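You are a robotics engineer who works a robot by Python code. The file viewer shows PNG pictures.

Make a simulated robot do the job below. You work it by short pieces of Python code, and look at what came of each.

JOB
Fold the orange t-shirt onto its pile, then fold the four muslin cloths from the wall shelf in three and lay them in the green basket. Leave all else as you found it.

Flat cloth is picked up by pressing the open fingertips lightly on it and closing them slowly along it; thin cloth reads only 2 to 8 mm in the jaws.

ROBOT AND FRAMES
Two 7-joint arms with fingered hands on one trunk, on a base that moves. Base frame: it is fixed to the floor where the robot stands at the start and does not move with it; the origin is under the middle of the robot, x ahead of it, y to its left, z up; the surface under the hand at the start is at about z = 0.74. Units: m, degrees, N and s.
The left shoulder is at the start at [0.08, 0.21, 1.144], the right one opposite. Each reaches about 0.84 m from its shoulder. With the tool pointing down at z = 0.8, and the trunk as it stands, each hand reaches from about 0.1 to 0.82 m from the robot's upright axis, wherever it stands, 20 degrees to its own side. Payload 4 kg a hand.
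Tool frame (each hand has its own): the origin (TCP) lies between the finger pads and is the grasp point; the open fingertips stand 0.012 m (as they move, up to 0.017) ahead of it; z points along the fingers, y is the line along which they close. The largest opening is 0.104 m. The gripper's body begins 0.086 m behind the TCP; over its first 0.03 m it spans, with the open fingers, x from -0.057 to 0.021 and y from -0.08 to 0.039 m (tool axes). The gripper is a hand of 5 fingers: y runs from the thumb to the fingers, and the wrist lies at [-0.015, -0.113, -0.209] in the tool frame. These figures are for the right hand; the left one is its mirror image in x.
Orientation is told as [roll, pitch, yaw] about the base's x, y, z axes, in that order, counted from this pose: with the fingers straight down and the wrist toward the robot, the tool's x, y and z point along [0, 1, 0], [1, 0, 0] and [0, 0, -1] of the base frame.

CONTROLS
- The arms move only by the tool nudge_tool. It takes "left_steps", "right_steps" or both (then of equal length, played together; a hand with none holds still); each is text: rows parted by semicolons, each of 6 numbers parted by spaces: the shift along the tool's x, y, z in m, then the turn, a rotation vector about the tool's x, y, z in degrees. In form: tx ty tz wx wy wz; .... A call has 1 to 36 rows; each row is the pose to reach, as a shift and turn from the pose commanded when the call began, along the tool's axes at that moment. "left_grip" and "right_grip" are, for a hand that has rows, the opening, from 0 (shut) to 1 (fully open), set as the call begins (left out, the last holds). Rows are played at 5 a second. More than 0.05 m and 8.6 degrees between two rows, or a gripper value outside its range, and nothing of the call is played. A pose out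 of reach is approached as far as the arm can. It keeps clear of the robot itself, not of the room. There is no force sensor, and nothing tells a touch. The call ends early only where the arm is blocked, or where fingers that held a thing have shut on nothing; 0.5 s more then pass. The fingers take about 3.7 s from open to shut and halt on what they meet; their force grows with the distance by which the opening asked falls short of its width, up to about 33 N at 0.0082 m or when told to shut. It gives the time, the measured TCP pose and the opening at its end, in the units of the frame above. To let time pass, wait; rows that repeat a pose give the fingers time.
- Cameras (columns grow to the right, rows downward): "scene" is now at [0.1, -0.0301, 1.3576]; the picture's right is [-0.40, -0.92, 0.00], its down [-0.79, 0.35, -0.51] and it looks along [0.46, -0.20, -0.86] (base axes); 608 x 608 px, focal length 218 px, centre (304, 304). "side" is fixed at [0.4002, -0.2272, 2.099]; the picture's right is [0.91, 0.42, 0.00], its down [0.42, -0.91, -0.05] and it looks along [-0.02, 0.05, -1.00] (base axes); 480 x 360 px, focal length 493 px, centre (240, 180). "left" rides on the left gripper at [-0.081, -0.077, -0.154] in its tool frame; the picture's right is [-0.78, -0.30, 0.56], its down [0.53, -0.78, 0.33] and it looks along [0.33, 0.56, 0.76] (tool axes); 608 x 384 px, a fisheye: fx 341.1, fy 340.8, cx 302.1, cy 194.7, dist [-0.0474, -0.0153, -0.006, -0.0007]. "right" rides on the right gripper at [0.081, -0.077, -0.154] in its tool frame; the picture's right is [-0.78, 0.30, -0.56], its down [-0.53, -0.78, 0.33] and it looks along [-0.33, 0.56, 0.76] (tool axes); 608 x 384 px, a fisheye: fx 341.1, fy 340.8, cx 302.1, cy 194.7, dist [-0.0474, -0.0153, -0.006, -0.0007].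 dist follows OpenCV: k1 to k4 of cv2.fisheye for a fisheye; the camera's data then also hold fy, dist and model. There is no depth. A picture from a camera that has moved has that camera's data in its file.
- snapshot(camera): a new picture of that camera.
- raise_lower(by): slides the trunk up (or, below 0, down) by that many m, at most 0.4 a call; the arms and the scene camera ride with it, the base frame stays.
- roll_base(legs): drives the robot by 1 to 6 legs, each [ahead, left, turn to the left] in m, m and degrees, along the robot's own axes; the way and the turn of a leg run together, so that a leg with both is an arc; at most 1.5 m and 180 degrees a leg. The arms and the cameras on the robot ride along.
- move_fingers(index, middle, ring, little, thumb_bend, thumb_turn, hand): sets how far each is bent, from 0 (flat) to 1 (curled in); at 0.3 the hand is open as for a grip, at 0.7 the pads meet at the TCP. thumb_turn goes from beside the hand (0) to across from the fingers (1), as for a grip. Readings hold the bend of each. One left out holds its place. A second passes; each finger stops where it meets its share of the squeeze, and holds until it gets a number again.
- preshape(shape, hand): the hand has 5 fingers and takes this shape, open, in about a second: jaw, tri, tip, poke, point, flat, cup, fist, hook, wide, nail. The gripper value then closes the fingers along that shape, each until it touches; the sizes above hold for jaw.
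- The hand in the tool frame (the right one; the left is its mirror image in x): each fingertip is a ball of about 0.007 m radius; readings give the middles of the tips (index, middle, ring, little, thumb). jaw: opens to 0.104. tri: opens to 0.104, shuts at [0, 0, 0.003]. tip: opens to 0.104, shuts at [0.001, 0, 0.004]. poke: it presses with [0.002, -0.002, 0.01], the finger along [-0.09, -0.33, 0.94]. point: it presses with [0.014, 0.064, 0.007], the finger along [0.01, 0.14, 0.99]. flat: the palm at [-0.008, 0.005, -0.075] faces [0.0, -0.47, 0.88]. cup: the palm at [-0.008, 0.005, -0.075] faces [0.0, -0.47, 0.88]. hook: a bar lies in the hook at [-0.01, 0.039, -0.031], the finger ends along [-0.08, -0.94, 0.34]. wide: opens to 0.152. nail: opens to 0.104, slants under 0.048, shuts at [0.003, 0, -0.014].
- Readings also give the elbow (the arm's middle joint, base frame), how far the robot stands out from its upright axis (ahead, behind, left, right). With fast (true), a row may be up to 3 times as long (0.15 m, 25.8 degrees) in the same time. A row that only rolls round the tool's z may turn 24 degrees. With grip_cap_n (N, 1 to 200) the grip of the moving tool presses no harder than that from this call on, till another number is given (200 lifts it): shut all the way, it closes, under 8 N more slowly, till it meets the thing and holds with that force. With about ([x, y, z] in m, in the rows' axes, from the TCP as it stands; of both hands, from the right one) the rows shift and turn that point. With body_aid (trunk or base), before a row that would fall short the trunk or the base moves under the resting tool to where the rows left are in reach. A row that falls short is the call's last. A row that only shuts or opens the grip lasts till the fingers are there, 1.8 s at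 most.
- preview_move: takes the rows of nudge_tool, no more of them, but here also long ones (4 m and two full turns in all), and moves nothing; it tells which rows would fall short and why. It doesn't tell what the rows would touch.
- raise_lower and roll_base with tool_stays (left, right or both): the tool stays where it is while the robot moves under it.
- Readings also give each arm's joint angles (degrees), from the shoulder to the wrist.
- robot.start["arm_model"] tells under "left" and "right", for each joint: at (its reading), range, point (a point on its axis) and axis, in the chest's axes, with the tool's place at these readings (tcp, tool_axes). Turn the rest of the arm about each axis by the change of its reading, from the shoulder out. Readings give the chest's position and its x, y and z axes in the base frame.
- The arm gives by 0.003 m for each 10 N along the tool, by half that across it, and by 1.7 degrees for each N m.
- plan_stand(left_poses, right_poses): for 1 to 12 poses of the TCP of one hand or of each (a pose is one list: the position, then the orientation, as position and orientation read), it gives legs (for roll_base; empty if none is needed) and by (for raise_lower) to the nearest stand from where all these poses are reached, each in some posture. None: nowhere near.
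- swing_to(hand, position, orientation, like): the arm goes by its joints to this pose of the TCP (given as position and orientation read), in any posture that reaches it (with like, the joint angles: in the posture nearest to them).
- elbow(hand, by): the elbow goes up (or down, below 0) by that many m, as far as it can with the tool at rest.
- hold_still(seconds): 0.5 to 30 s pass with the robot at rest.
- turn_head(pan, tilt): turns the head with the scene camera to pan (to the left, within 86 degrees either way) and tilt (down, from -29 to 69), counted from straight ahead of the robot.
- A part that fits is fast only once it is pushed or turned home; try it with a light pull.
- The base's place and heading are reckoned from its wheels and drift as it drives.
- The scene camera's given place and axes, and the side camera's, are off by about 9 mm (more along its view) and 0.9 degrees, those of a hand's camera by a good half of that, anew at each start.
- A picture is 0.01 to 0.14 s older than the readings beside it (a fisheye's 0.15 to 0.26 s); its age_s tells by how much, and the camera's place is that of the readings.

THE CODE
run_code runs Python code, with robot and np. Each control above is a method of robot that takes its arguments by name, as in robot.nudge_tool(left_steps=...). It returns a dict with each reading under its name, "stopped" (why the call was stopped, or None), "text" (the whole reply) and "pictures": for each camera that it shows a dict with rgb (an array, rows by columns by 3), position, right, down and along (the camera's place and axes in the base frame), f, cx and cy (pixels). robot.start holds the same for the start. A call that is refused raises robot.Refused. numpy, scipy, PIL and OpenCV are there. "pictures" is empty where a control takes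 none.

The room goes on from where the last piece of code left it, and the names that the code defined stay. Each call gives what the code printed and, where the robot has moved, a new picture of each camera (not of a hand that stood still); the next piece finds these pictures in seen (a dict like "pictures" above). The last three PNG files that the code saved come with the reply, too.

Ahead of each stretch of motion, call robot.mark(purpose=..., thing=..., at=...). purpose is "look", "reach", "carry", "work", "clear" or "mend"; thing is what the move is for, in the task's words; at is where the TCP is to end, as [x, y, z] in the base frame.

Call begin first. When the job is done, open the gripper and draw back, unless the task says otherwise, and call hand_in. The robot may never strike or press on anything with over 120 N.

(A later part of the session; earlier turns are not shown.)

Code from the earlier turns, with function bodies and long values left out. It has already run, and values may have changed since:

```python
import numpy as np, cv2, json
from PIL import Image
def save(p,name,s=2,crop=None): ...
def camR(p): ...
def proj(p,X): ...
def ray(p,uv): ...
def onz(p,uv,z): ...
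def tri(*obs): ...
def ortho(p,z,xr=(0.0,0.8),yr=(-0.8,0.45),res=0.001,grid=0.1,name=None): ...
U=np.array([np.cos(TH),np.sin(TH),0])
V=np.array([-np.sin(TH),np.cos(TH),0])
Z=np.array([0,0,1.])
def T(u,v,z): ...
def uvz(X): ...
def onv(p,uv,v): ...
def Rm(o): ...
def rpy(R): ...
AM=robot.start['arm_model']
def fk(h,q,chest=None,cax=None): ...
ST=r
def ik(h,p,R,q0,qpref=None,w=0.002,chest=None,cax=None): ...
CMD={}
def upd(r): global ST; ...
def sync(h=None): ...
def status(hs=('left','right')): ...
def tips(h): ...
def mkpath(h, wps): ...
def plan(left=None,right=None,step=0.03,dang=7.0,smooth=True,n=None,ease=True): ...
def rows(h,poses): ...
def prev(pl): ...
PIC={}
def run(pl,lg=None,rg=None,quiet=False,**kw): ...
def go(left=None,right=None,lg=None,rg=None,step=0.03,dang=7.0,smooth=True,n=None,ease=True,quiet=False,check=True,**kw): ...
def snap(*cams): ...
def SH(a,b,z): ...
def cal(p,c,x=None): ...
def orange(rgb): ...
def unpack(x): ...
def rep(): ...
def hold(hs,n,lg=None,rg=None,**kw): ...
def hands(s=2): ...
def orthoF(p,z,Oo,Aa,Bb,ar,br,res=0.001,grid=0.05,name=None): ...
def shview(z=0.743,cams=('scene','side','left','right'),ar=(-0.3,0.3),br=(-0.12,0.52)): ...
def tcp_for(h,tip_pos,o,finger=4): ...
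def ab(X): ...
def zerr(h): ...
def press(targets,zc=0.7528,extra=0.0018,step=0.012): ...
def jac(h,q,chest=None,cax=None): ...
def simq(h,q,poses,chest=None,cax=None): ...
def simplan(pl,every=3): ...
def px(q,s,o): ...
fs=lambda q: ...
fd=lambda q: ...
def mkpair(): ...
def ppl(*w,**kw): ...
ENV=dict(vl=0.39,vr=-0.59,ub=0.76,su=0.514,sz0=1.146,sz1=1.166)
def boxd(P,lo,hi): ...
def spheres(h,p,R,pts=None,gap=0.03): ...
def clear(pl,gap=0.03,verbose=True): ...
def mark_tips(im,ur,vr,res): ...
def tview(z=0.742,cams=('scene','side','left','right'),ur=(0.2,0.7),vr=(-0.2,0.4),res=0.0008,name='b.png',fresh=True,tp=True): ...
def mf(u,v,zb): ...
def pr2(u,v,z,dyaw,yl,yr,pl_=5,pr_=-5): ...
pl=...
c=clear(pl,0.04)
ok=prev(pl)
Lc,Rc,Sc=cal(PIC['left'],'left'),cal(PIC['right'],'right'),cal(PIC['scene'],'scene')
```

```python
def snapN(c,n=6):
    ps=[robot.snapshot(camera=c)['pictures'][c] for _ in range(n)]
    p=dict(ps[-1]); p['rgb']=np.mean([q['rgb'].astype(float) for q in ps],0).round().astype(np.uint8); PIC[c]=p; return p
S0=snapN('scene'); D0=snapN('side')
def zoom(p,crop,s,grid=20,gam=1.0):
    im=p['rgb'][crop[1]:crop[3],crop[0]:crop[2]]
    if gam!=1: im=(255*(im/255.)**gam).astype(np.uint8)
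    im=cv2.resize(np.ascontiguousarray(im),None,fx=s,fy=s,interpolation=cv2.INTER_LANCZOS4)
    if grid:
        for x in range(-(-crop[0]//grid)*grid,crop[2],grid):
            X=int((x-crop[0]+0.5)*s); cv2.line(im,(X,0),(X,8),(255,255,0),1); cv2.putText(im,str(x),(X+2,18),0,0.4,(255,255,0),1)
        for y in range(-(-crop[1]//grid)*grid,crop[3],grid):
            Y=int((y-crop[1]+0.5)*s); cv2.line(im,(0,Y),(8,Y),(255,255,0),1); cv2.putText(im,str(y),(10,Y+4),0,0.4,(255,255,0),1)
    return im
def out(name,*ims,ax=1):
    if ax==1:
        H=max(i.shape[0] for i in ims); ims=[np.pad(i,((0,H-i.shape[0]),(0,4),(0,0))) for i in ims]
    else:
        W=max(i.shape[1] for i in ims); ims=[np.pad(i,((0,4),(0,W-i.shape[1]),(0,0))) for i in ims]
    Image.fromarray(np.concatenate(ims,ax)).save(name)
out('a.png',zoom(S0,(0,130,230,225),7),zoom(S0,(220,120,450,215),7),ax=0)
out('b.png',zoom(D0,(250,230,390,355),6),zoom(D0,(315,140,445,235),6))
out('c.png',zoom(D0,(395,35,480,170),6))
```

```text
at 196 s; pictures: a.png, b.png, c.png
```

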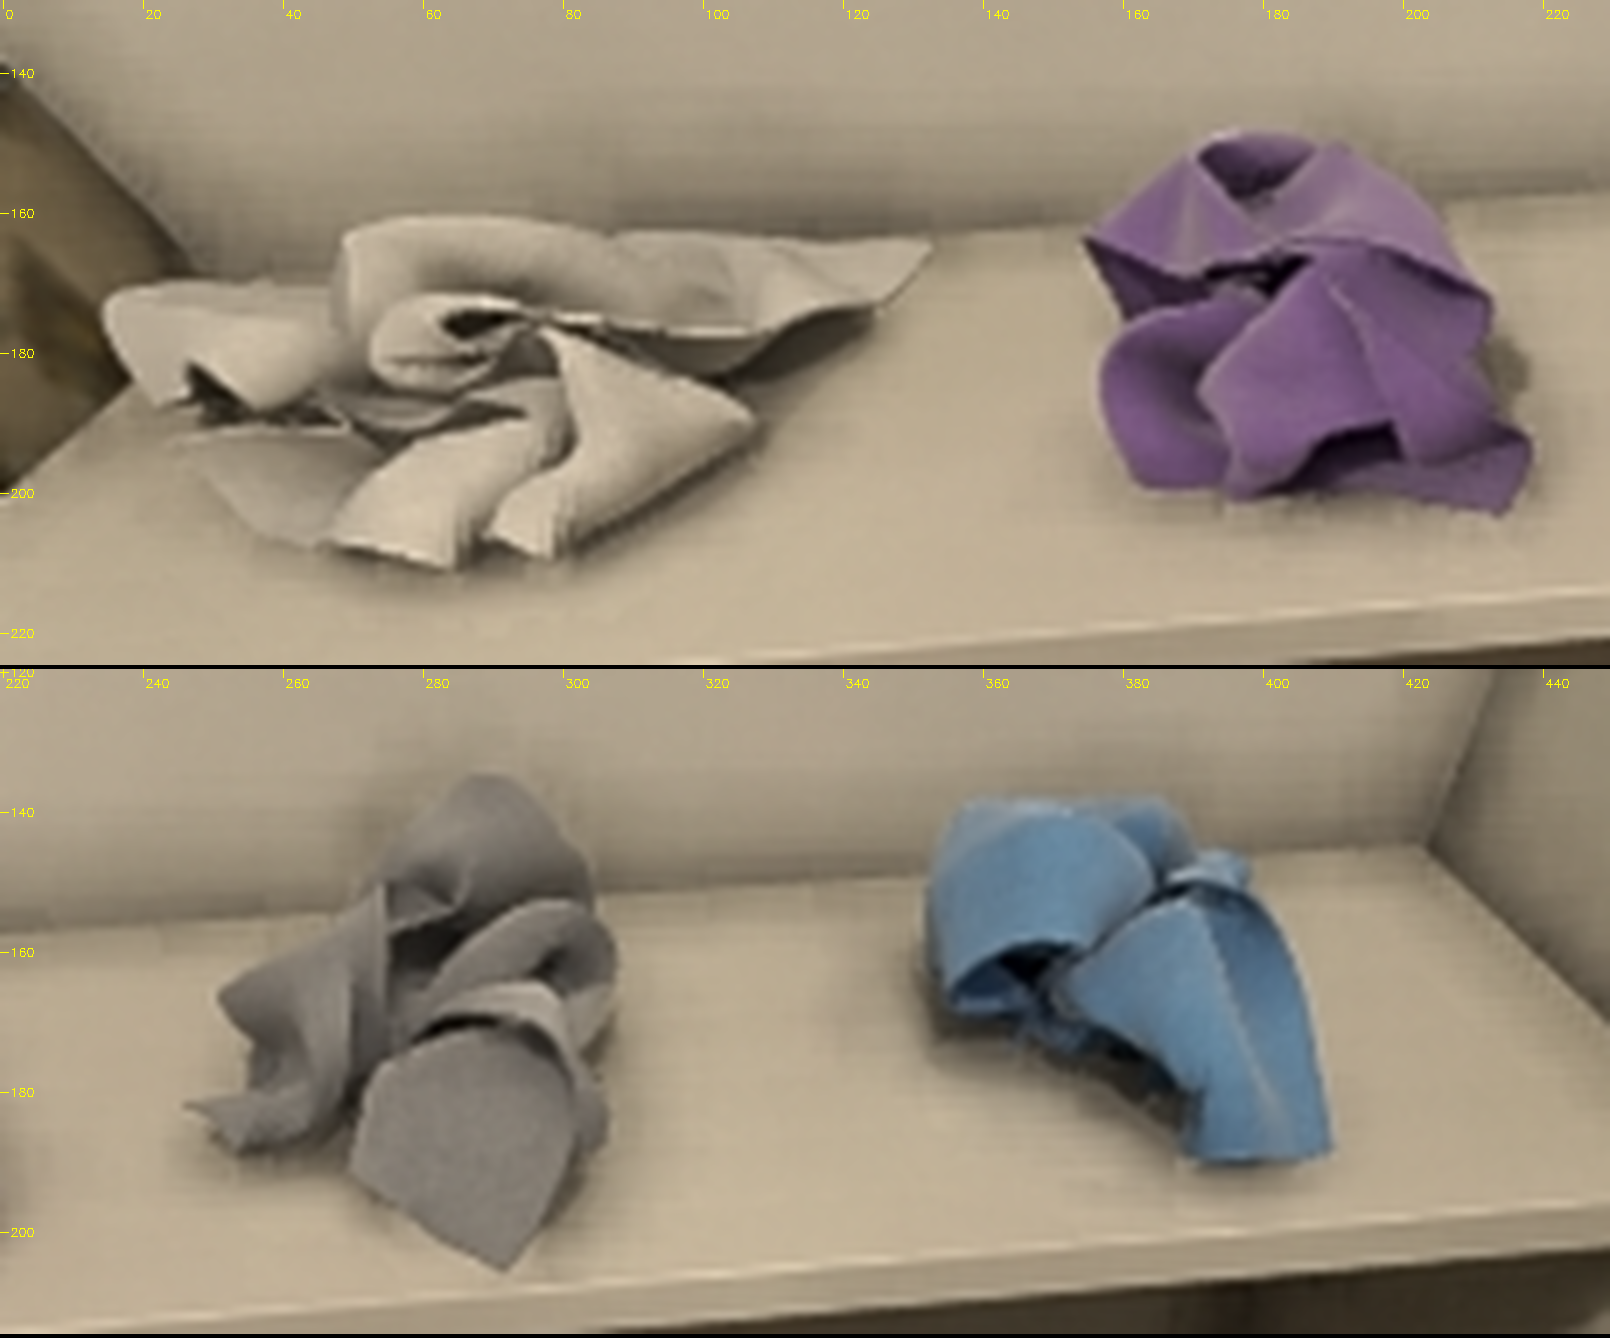

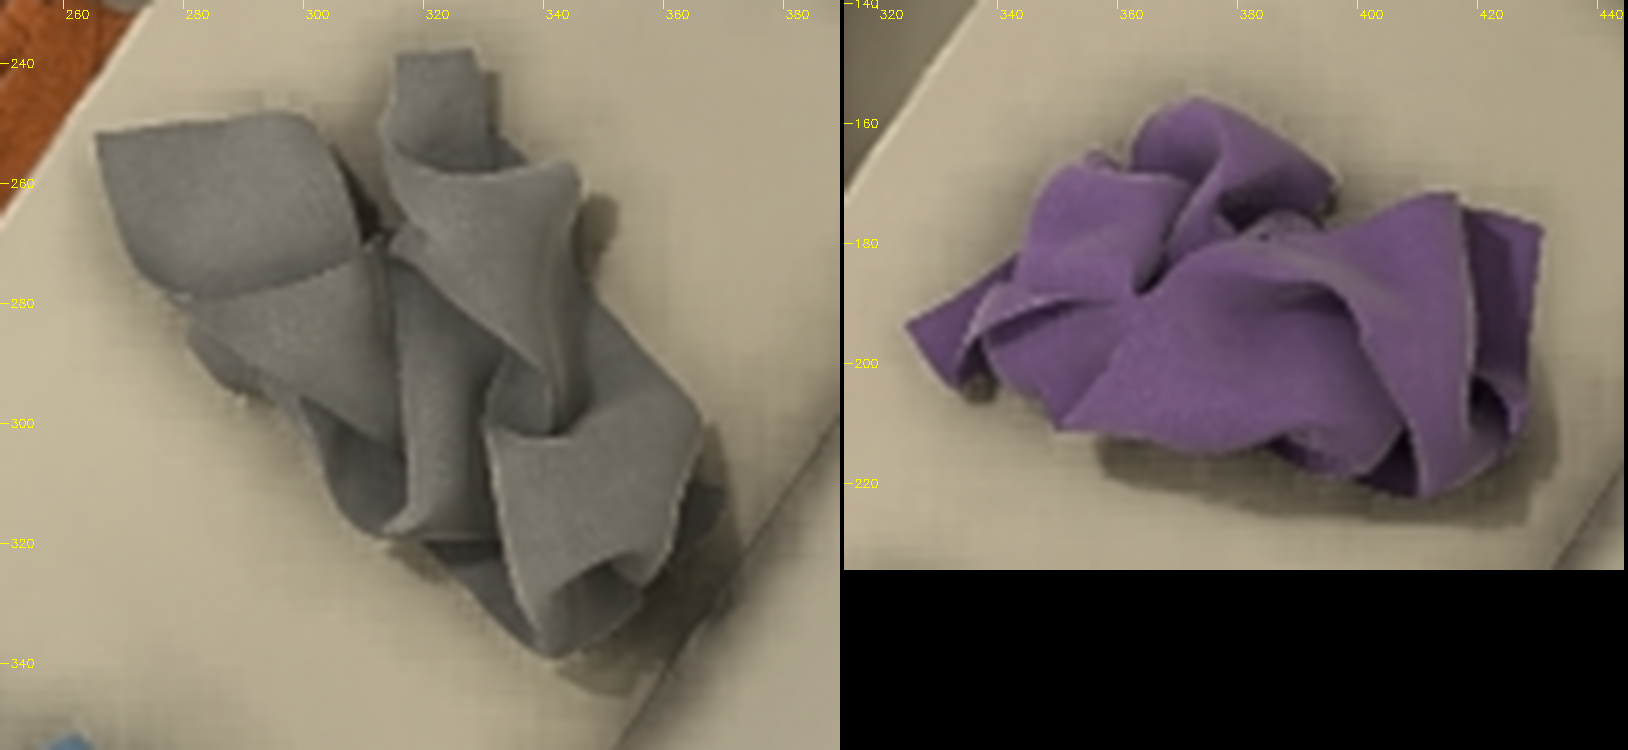

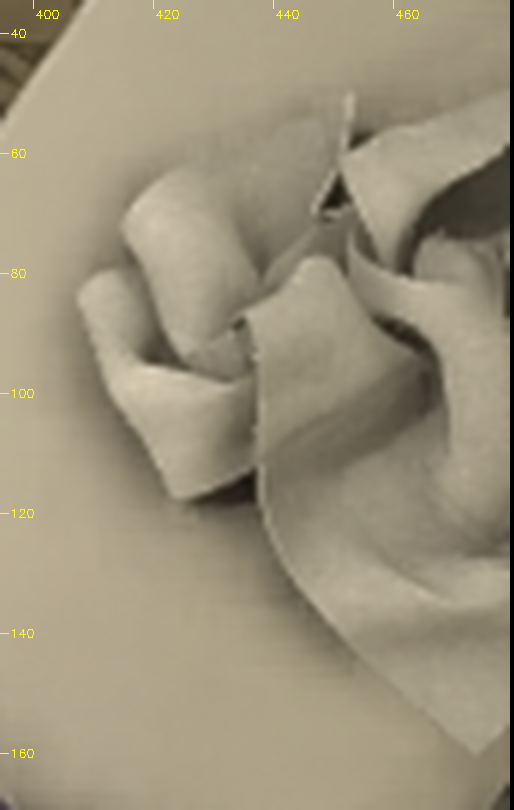

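```python
status()
Sc,Dc=cal(S0,'scene'),cal(D0,'side')
def t2(nm,*obs):
    X,e=tri(*obs); print(nm,uvz(X).round(4),np.round(np.array(e)*1000,1)); return X
t2('grey tip',(Sc,(292,205.6)),(Dc,(265.4,251.5)))
t2('grey flap L',(Sc,(269.5,190.5)),(Dc,(298,248.5)))
t2('grey flap R',(Sc,(301.5,186)),(Dc,(273,274)))
t2('grey c2',(Sc,(245.7,182)),(Dc,(328.3,237.8)))
t2('grey c2b',(Sc,(254,189)),(Dc,(315.7,238.5)))
t2('purple front',(Sc,(214.5,203)),(Dc,(324.7,193.6)))
t2('purple top',(Sc,(212.5,172)),(Dc,(350,211)))
t2('purple L',(Sc,(154.3,163.7)),(Dc,(415.5,171.5)))
t2('white tip',(Sc,(132.6,164)),(Dc,(474,160.3)))
for nm,uv in [('b1',(388.5,189.5)),('b2',(410,189)),('b3',(372,174))]: print(nm,uvz(onz(Sc,uv,1.167)).round(3))
```

```text
t 195.8 stopped None chest z 1.202
left pos [ 0.398 -0.096  0.9  ] err mm [-0.8  2.4 -0.2] rpy [-0.1, -10.0, -42.2] gap 0.0403 elbow uvz [0.054 0.039 0.903] q [6.6, -1.3, -0.1, 125.3, 27.5, -84.6, -31.5]
right pos [ 0.358 -0.455  0.9  ] err mm [-0.4  1.9  0.2] rpy [-0.3, -14.1, 12.1] gap 0.0391 elbow uvz [ 0.051 -0.381  0.903] q [-44.8, -2.6, 65.3, 122.5, 33.9, -79.8, -34.8]
grey tip [ 0.522 -0.207  1.163] [0.6 0.6]
grey flap L [ 0.569 -0.167  1.172] [0.3 0.3]
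grey flap R [ 0.555 -0.232  1.183] [0.2 0.2]
grey c2 [ 0.605 -0.119  1.175] [0.3 0.3]
grey c2b [ 0.587 -0.134  1.168] [0.7 0.7]
purple front [ 0.555 -0.053  1.163] [0.5 0.5]
purple top [ 0.606 -0.057  1.199] [0.1 0.1]
purple L [0.667 0.071 1.197] [0.3 0.3]
white tip [0.756 0.16  1.165] [0.1 0.1]
b1 [ 0.544 -0.416  1.167]
b2 [ 0.539 -0.462  1.167]
b3 [ 0.613 -0.403  1.167]
at 196 s; pictures: none, as the robot has not moved
```

```python
for h in('left','right'):
    S_,nm=spheres(h,*CMD[h],None,0.04); Q=uvz(S_[:,:3]); print(h,'max u',(Q[:,0]+S_[:,3]).max().round(3),uvz(tips(h))[:,0].max().round(3))
robot.mark(purpose='reach',thing='grey muslin cloth',at=list(T(0.53,-0.207,1.175)))
r=upd(robot.raise_lower(by=0.24)); sync(); print(r['stopped']); status()
S1=snapN('scene')
save(S1,'a.png',2)
```

```text
left max u 0.47 0.456
right max u 0.48 0.469
None
t 199.3 stopped None chest z 1.4415
left pos [ 0.399 -0.097  1.139] err mm [0. 0. 0.] rpy [-0.1, -10.0, -42.2] gap 0.0403 elbow uvz [0.054 0.039 1.142] q [5.5, -1.3, 1.0, 125.2, 27.5, -84.7, -31.4]
right pos [ 0.357 -0.455  1.14 ] err mm [0. 0. 0.] rpy [-0.2, -14.1, 12.1] gap 0.0391 elbow uvz [ 0.051 -0.381  1.142] q [-44.2, -2.6, 64.8, 122.6, 33.9, -79.9, -34.9]
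at 199 s; pictures: scene, right, left, side, a.png
```

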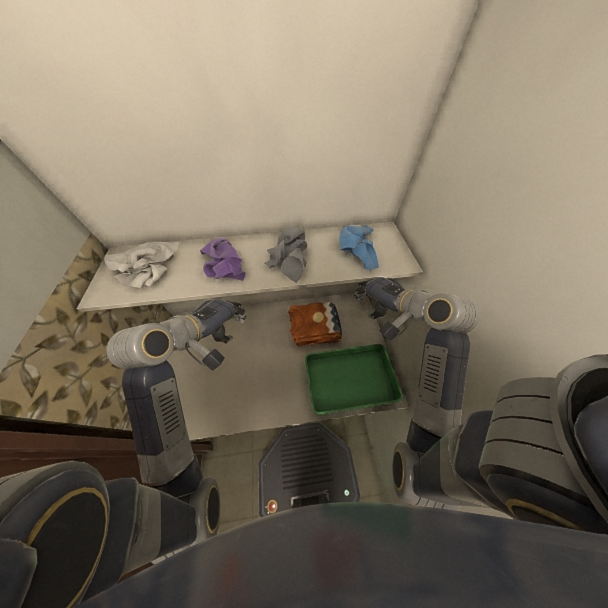

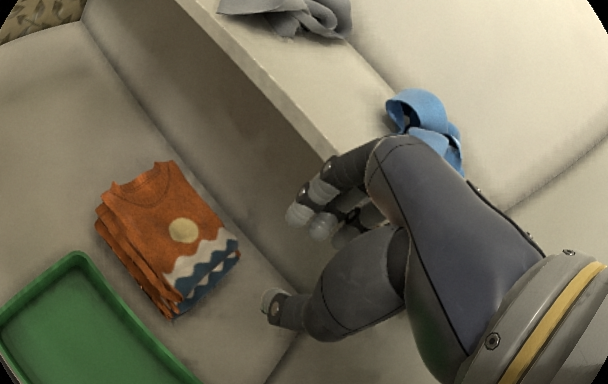

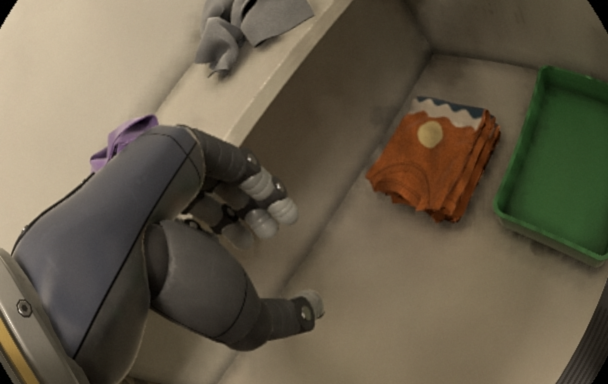

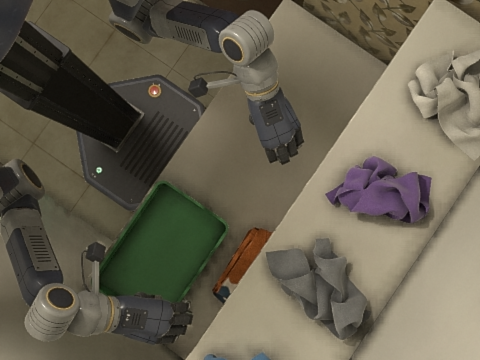

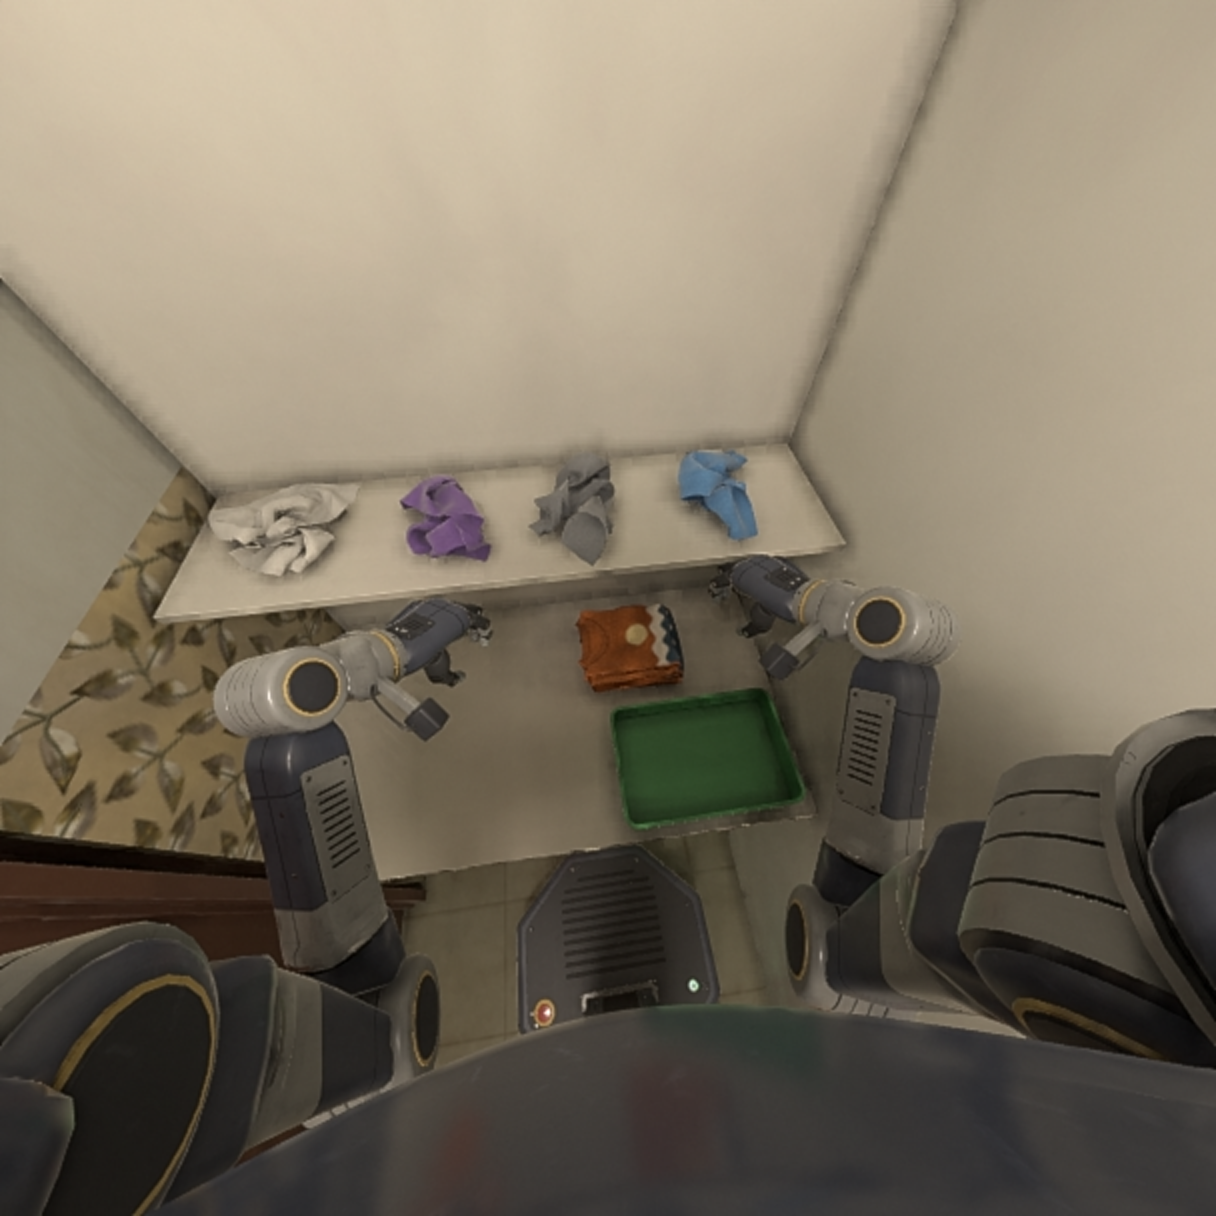

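```python
L1=snapN('left',3); R1=snapN('right',3); LOG={'S0':S0,'S1':S1,'D0':D0,'L1':L1,'R1':R1}
out('a.png',zoom(L1,(185,0,335,90),6),zoom(R1,(205,0,365,60),6),ax=0)
out('b.png',zoom(S1,(95,220,255,300),9),zoom(S1,(255,215,415,295),9),ax=0)
out('c.png',zoom(R1,(375,80,475,180),7),zoom(L1,(80,100,170,180),7))
g=T(0.522,-0.207,1.163)
for n,p,c in(('L',L1,'left'),('R',R1,'right'),('S',S1,'scene')): print(n,proj(cal(p,c),g).round(1))
```

```text
L [313.8  16.2]
R [214.4  11. ]
S [295.8 282.6]
at 199 s; pictures: a.png, b.png, c.png
```

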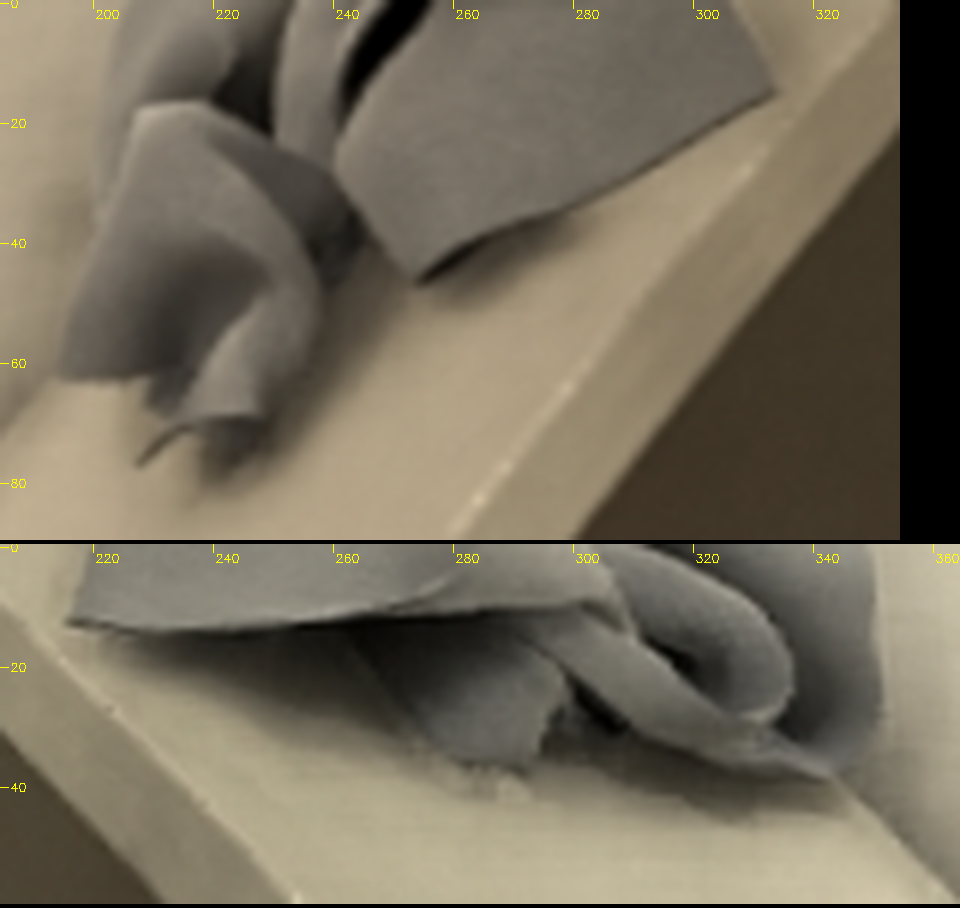

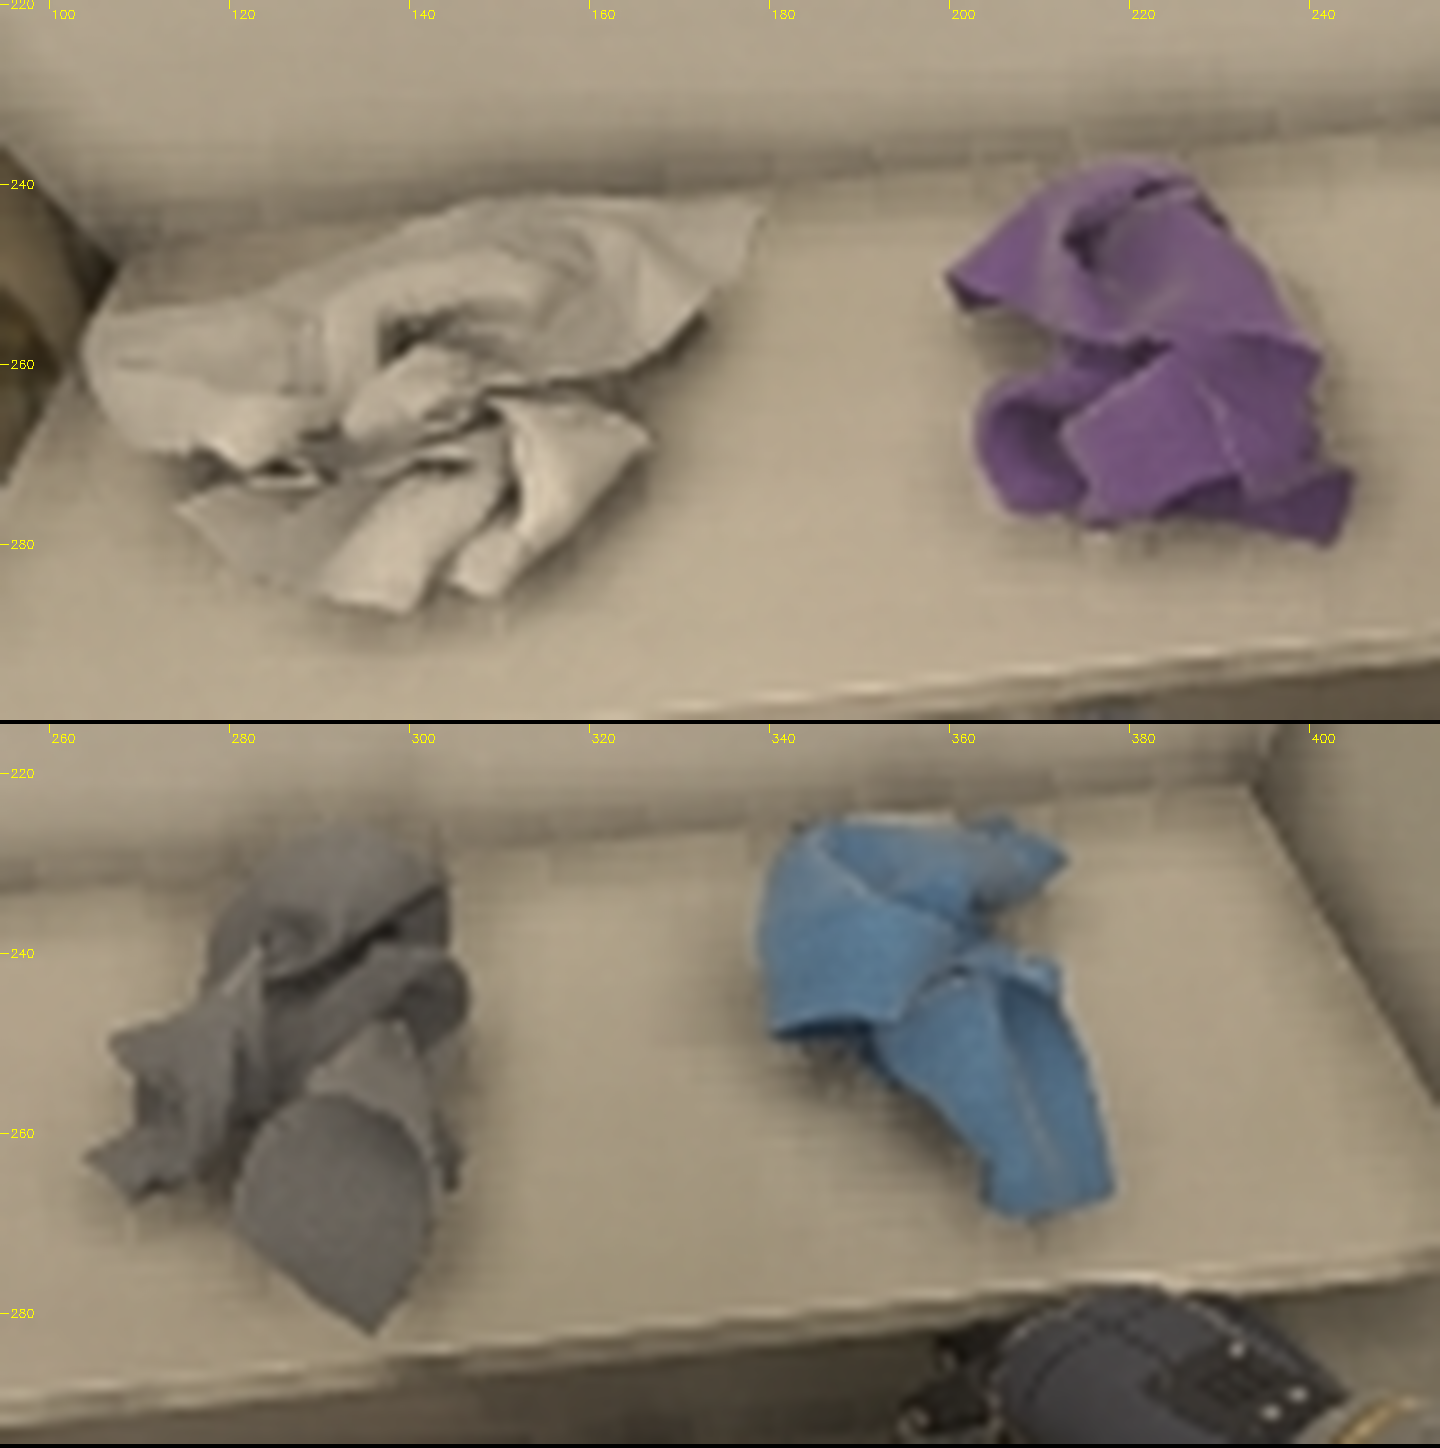

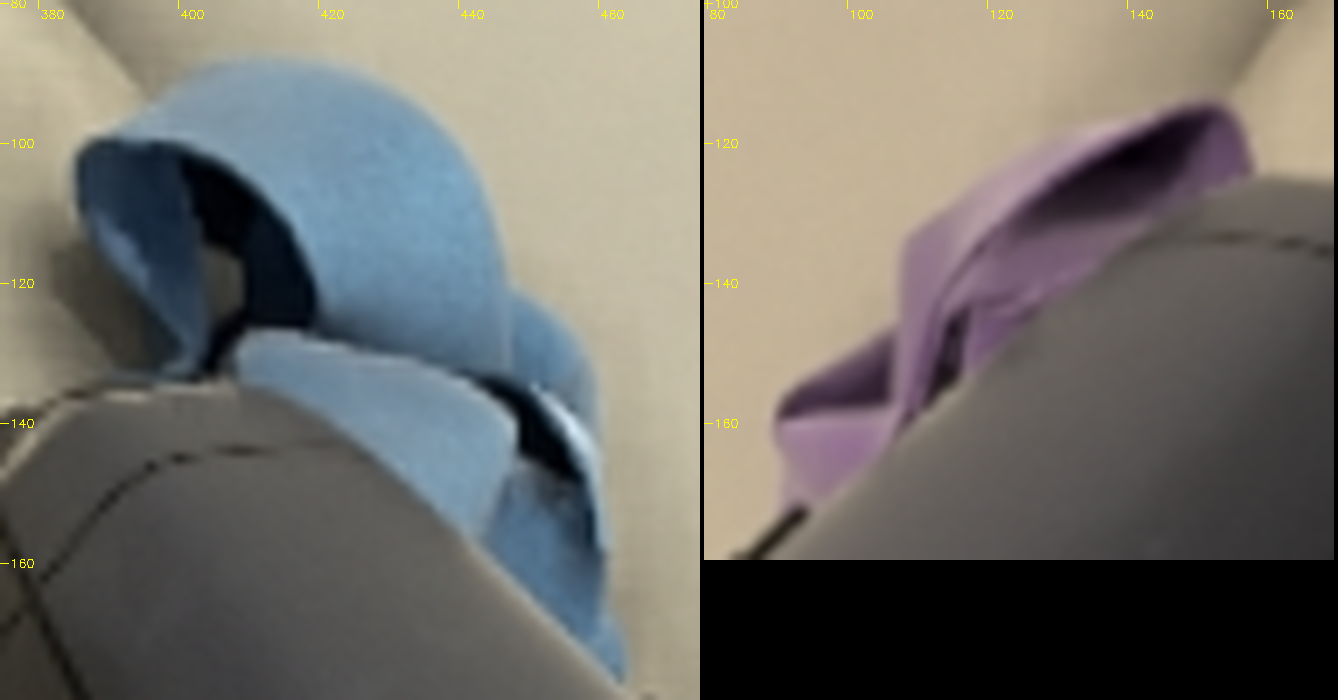

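```python
Lc,Rc,S1c=cal(L1,'left'),cal(R1,'right'),cal(S1,'scene')
t2('tip',(Lc,(313.6,15)),(Rc,(215.7,12.4)),(Dc,(265.4,251.5)))
t2('tip LR',(Lc,(313.6,15)),(Rc,(215.7,12.4)))
def onu(p,uv,u):
    d=ray(p,uv); o=np.array(p['position'],float); return o+d*((u-uvz(o)[0])/(d@U))
def onv(p,uv,v):
    d=ray(p,uv); o=np.array(p['position'],float); return o+d*((v-uvz(o)[1])/(d@V))
for z in(1.160,1.163,1.166):
    print(z,[uvz(onz(p,uv,z))[0].round(4) for p,uv in((Lc,(264.6,82.4)),(Lc,(279,64)),(Lc,(309,28)),(Rc,(223.2,26.9)),(Rc,(254,58.6)),(Dc,(250,265.5)),(Dc,(315,171.5)))])
pl=plan(right=[(T(0.445,-0.33,1.20),(0,-16,5)),(T(0.528,-0.212,1.215),(0,-4,-5))],left=[(T(0.40,0.03,1.10),(-10,-12,-38)),(T(0.39,0.10,1.04),(-30,-12,-30))],step=0.035)
clear(pl,0.035); prev(pl)
```

```text
tip [ 0.522 -0.208  1.163] [0.6 0.9 1. ]
tip LR [ 0.523 -0.208  1.163] [0.5 0.5]
1.16 [np.float64(0.5227), np.float64(0.5221), np.float64(0.5202), np.float64(0.518), np.float64(0.5166), np.float64(0.5129), np.float64(0.5165)]
1.163 [np.float64(0.5164), np.float64(0.5159), np.float64(0.514), np.float64(0.5121), np.float64(0.5108), np.float64(0.5126), np.float64(0.5163)]
1.166 [np.float64(0.5102), np.float64(0.5096), np.float64(0.5078), np.float64(0.5062), np.float64(0.505), np.float64(0.5124), np.float64(0.516)]
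left end q [ 26.   6.  22.  90.  55. -98. -54.] joint margin 17 (j6,row 7)
right end q [-54.  43.  40. 101. -30. -89.  -6.] joint margin 18 (j4,row 2)
{}
preview 8 rows: every row is in reach
at 199 s; pictures: scene, side
```

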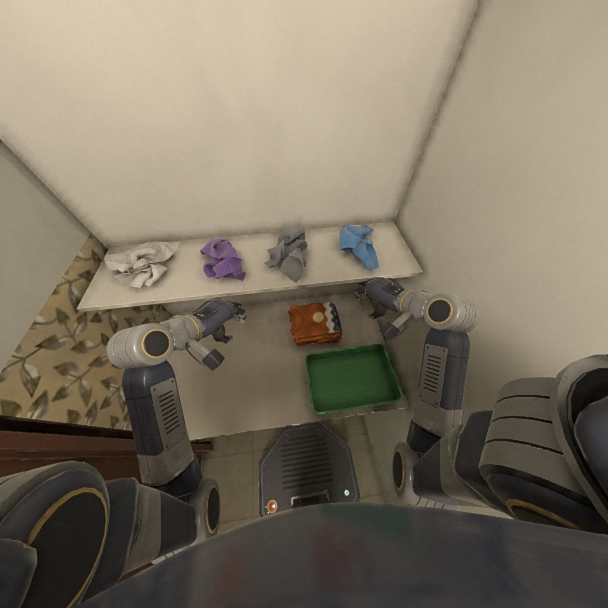

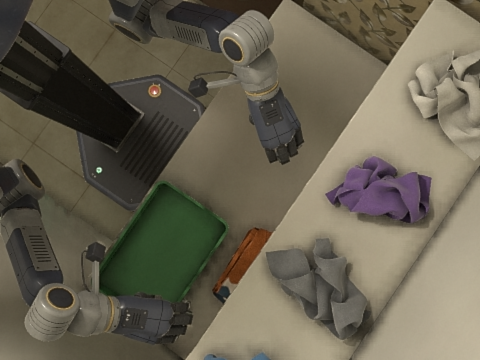

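```python
ENV['sz1']=1.163; ZS=1.162
pl=plan(right=[(T(0.455,-0.32,1.205),(0,-14,3)),(T(0.530,-0.212,1.208),(0,-2,-8)),(T(0.534,-0.207,1.197),(0,0,-9.7))],step=0.035)
c=clear(pl,0.03)
if prev(pl) and c>0.02:
    robot.mark(purpose='reach',thing='grey muslin cloth',at=list(T(0.535,-0.207,1.175)))
    run(pl,rg=0.24)
    print(uvz(tips('right')).round(3))
    L,R=snap('left','right'); out('a.png',zoom(R,(180,170,400,384),4),zoom(L,(230,0,400,100),4))
```

```text
right end q [-54.  45.  41.  95. -35. -89.  -0.] joint margin 19 (j4,row 2)
{}
preview 8 rows: every row is in reach
t 201.4 stopped None chest z 1.4426
right pos [ 0.492 -0.293  1.197] err mm [0.8 1.  0.2] rpy [0.1, 0.4, -9.6] gap 0.025 elbow uvz [ 0.186 -0.209  1.219] q [-54.4, 44.7, 41.7, 95.0, -34.7, -89.2, -0.5]
[[ 0.554 -0.2    1.193]
 [ 0.555 -0.217  1.193]
 [ 0.555 -0.234  1.197]
 [ 0.557 -0.249  1.209]
 [ 0.514 -0.206  1.194]]
at 201 s; pictures: scene, right, side, a.png
```

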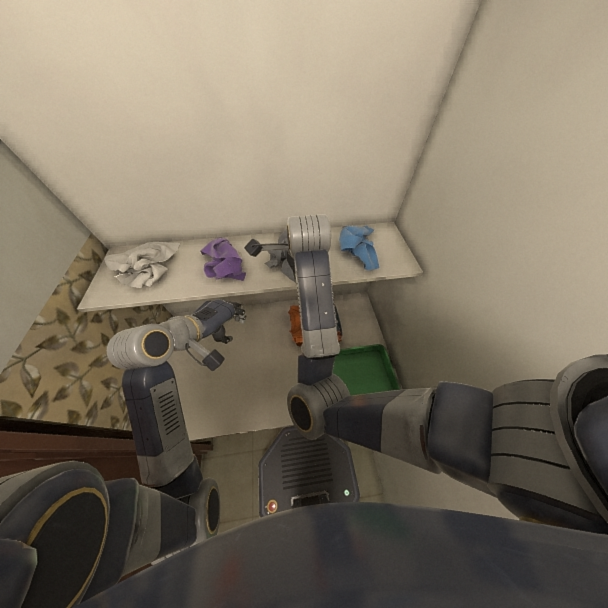

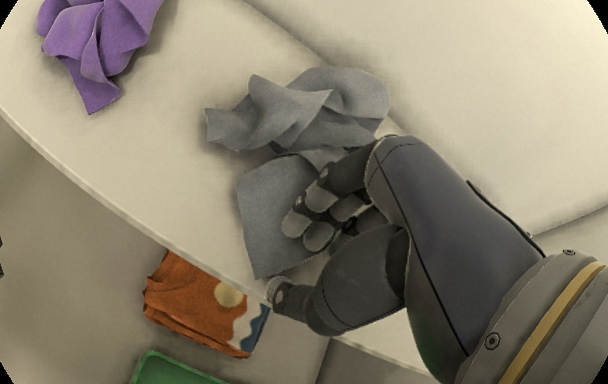

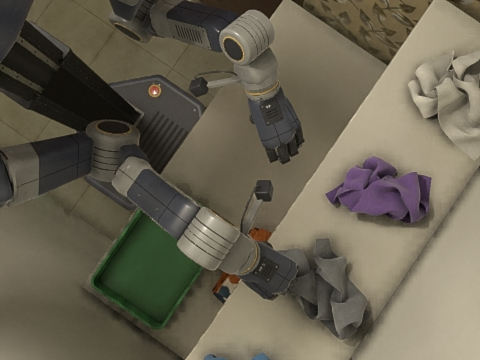

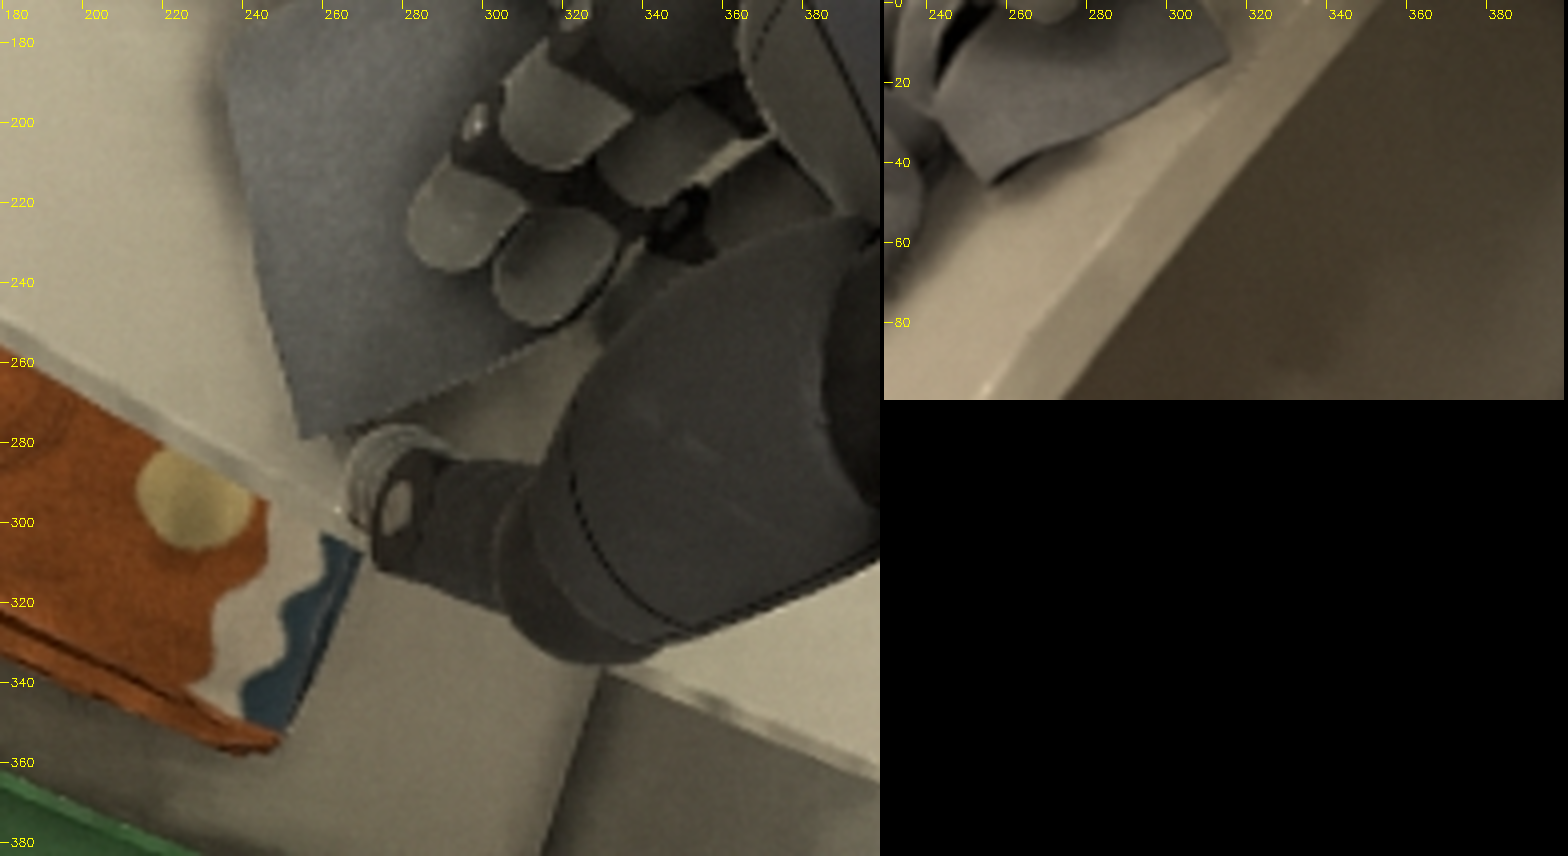

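```python
tipX=onz(cal(R,'right'),(254.3,279),1.163); print(uvz(tipX).round(4))
ut,vt,_=uvz(tipX)
press({'right':T(ut+0.0125,vt+0.001,0)},zc=ZS+0.0122,extra=0.0015)
status(['right']); print(uvz(tips('right')).round(4), zerr('right'))
L,R=snap('left','right'); out('a.png',zoom(R,(180,170,400,384),4),zoom(L,(230,0,400,100),4))
```

```text
[ 0.521 -0.203  1.163]
t 202.3 stopped None chest z 1.4426
right pos [ 0.492 -0.288  1.174] err mm [0.5 1.1 1.1] rpy [0.2, 0.2, -9.6] gap 0.025 elbow uvz [ 0.175 -0.217  1.208] q [-55.5, 41.4, 42.5, 94.0, -33.1, -85.7, 1.9]
[[ 0.554 -0.195  1.169]
 [ 0.554 -0.212  1.169]
 [ 0.554 -0.229  1.174]
 [ 0.556 -0.244  1.186]
 [ 0.513 -0.201  1.17 ]] 0.001100000000000101
at 202 s; pictures: scene, right, side, a.png
```

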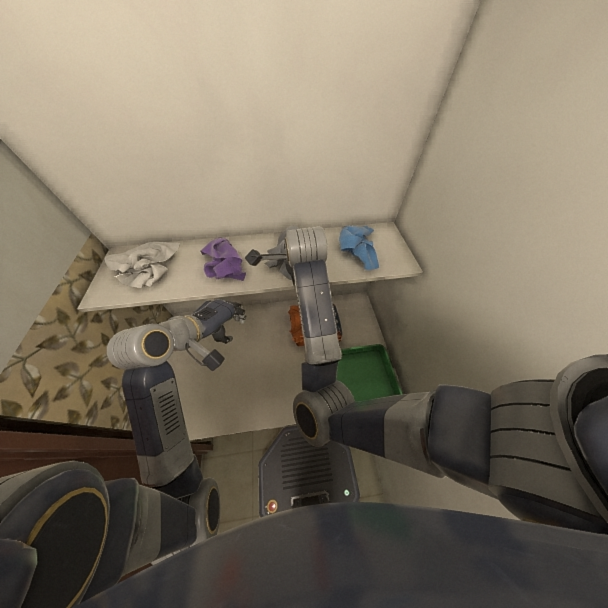

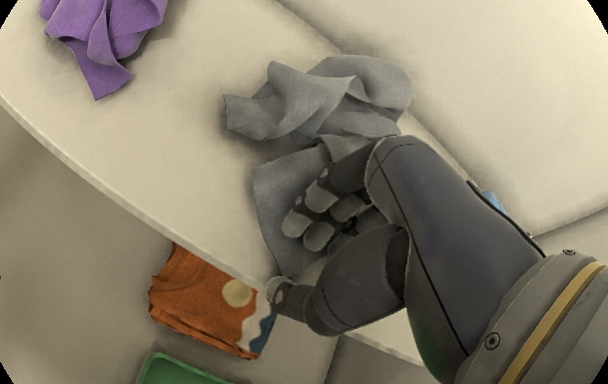

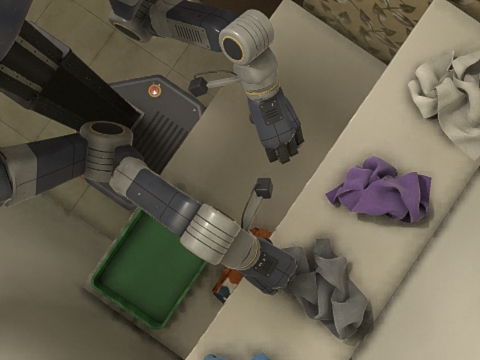

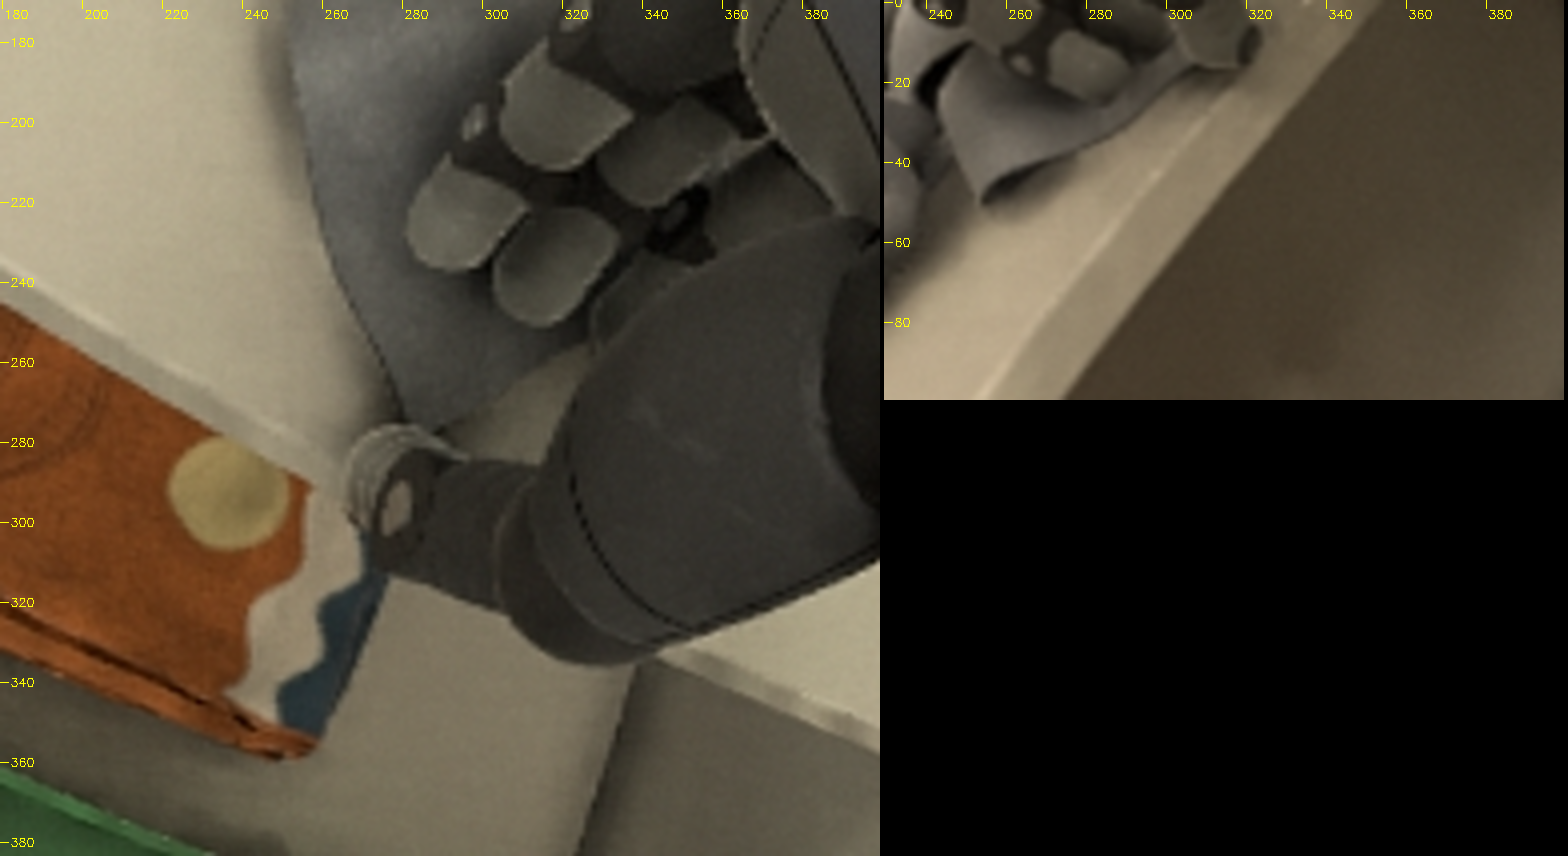

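```python
hold(['right'],1,rg=0); print(ST['right_opening'] if 'right_opening' in ST else [k for k in ST if 'right' in k])
robot.mark(purpose='carry',thing='grey muslin cloth',at=list(T(0.41,-0.10,1.26)))
p=CMD['right'][0]
go(right=[(p+0.035*Z-0.008*U,None)],step=0.015,check=False)
L,R=snap('left','right'); out('a.png',zoom(R,(180,170,400,384),4),zoom(L,(230,0,400,100),4))
```

```text
['right_position', 'right_orientation', 'right_finger_gap', 'right_shape', 'right_bend', 'right_fingertips', 'right_joint angles', 'right_elbow', "right joints allow a turn about the tool's z of"]
t 206.4 stopped None chest z 1.4426
right pos [ 0.485 -0.288  1.207] err mm [ 0.8  0.3 -0.1] rpy [0.1, 0.3, -9.5] gap 0.0 elbow uvz [ 0.185 -0.207  1.22 ] q [-54.9, 45.0, 40.3, 96.7, -35.3, -91.4, -0.1]
at 207 s; pictures: scene, right, side, a.png
```

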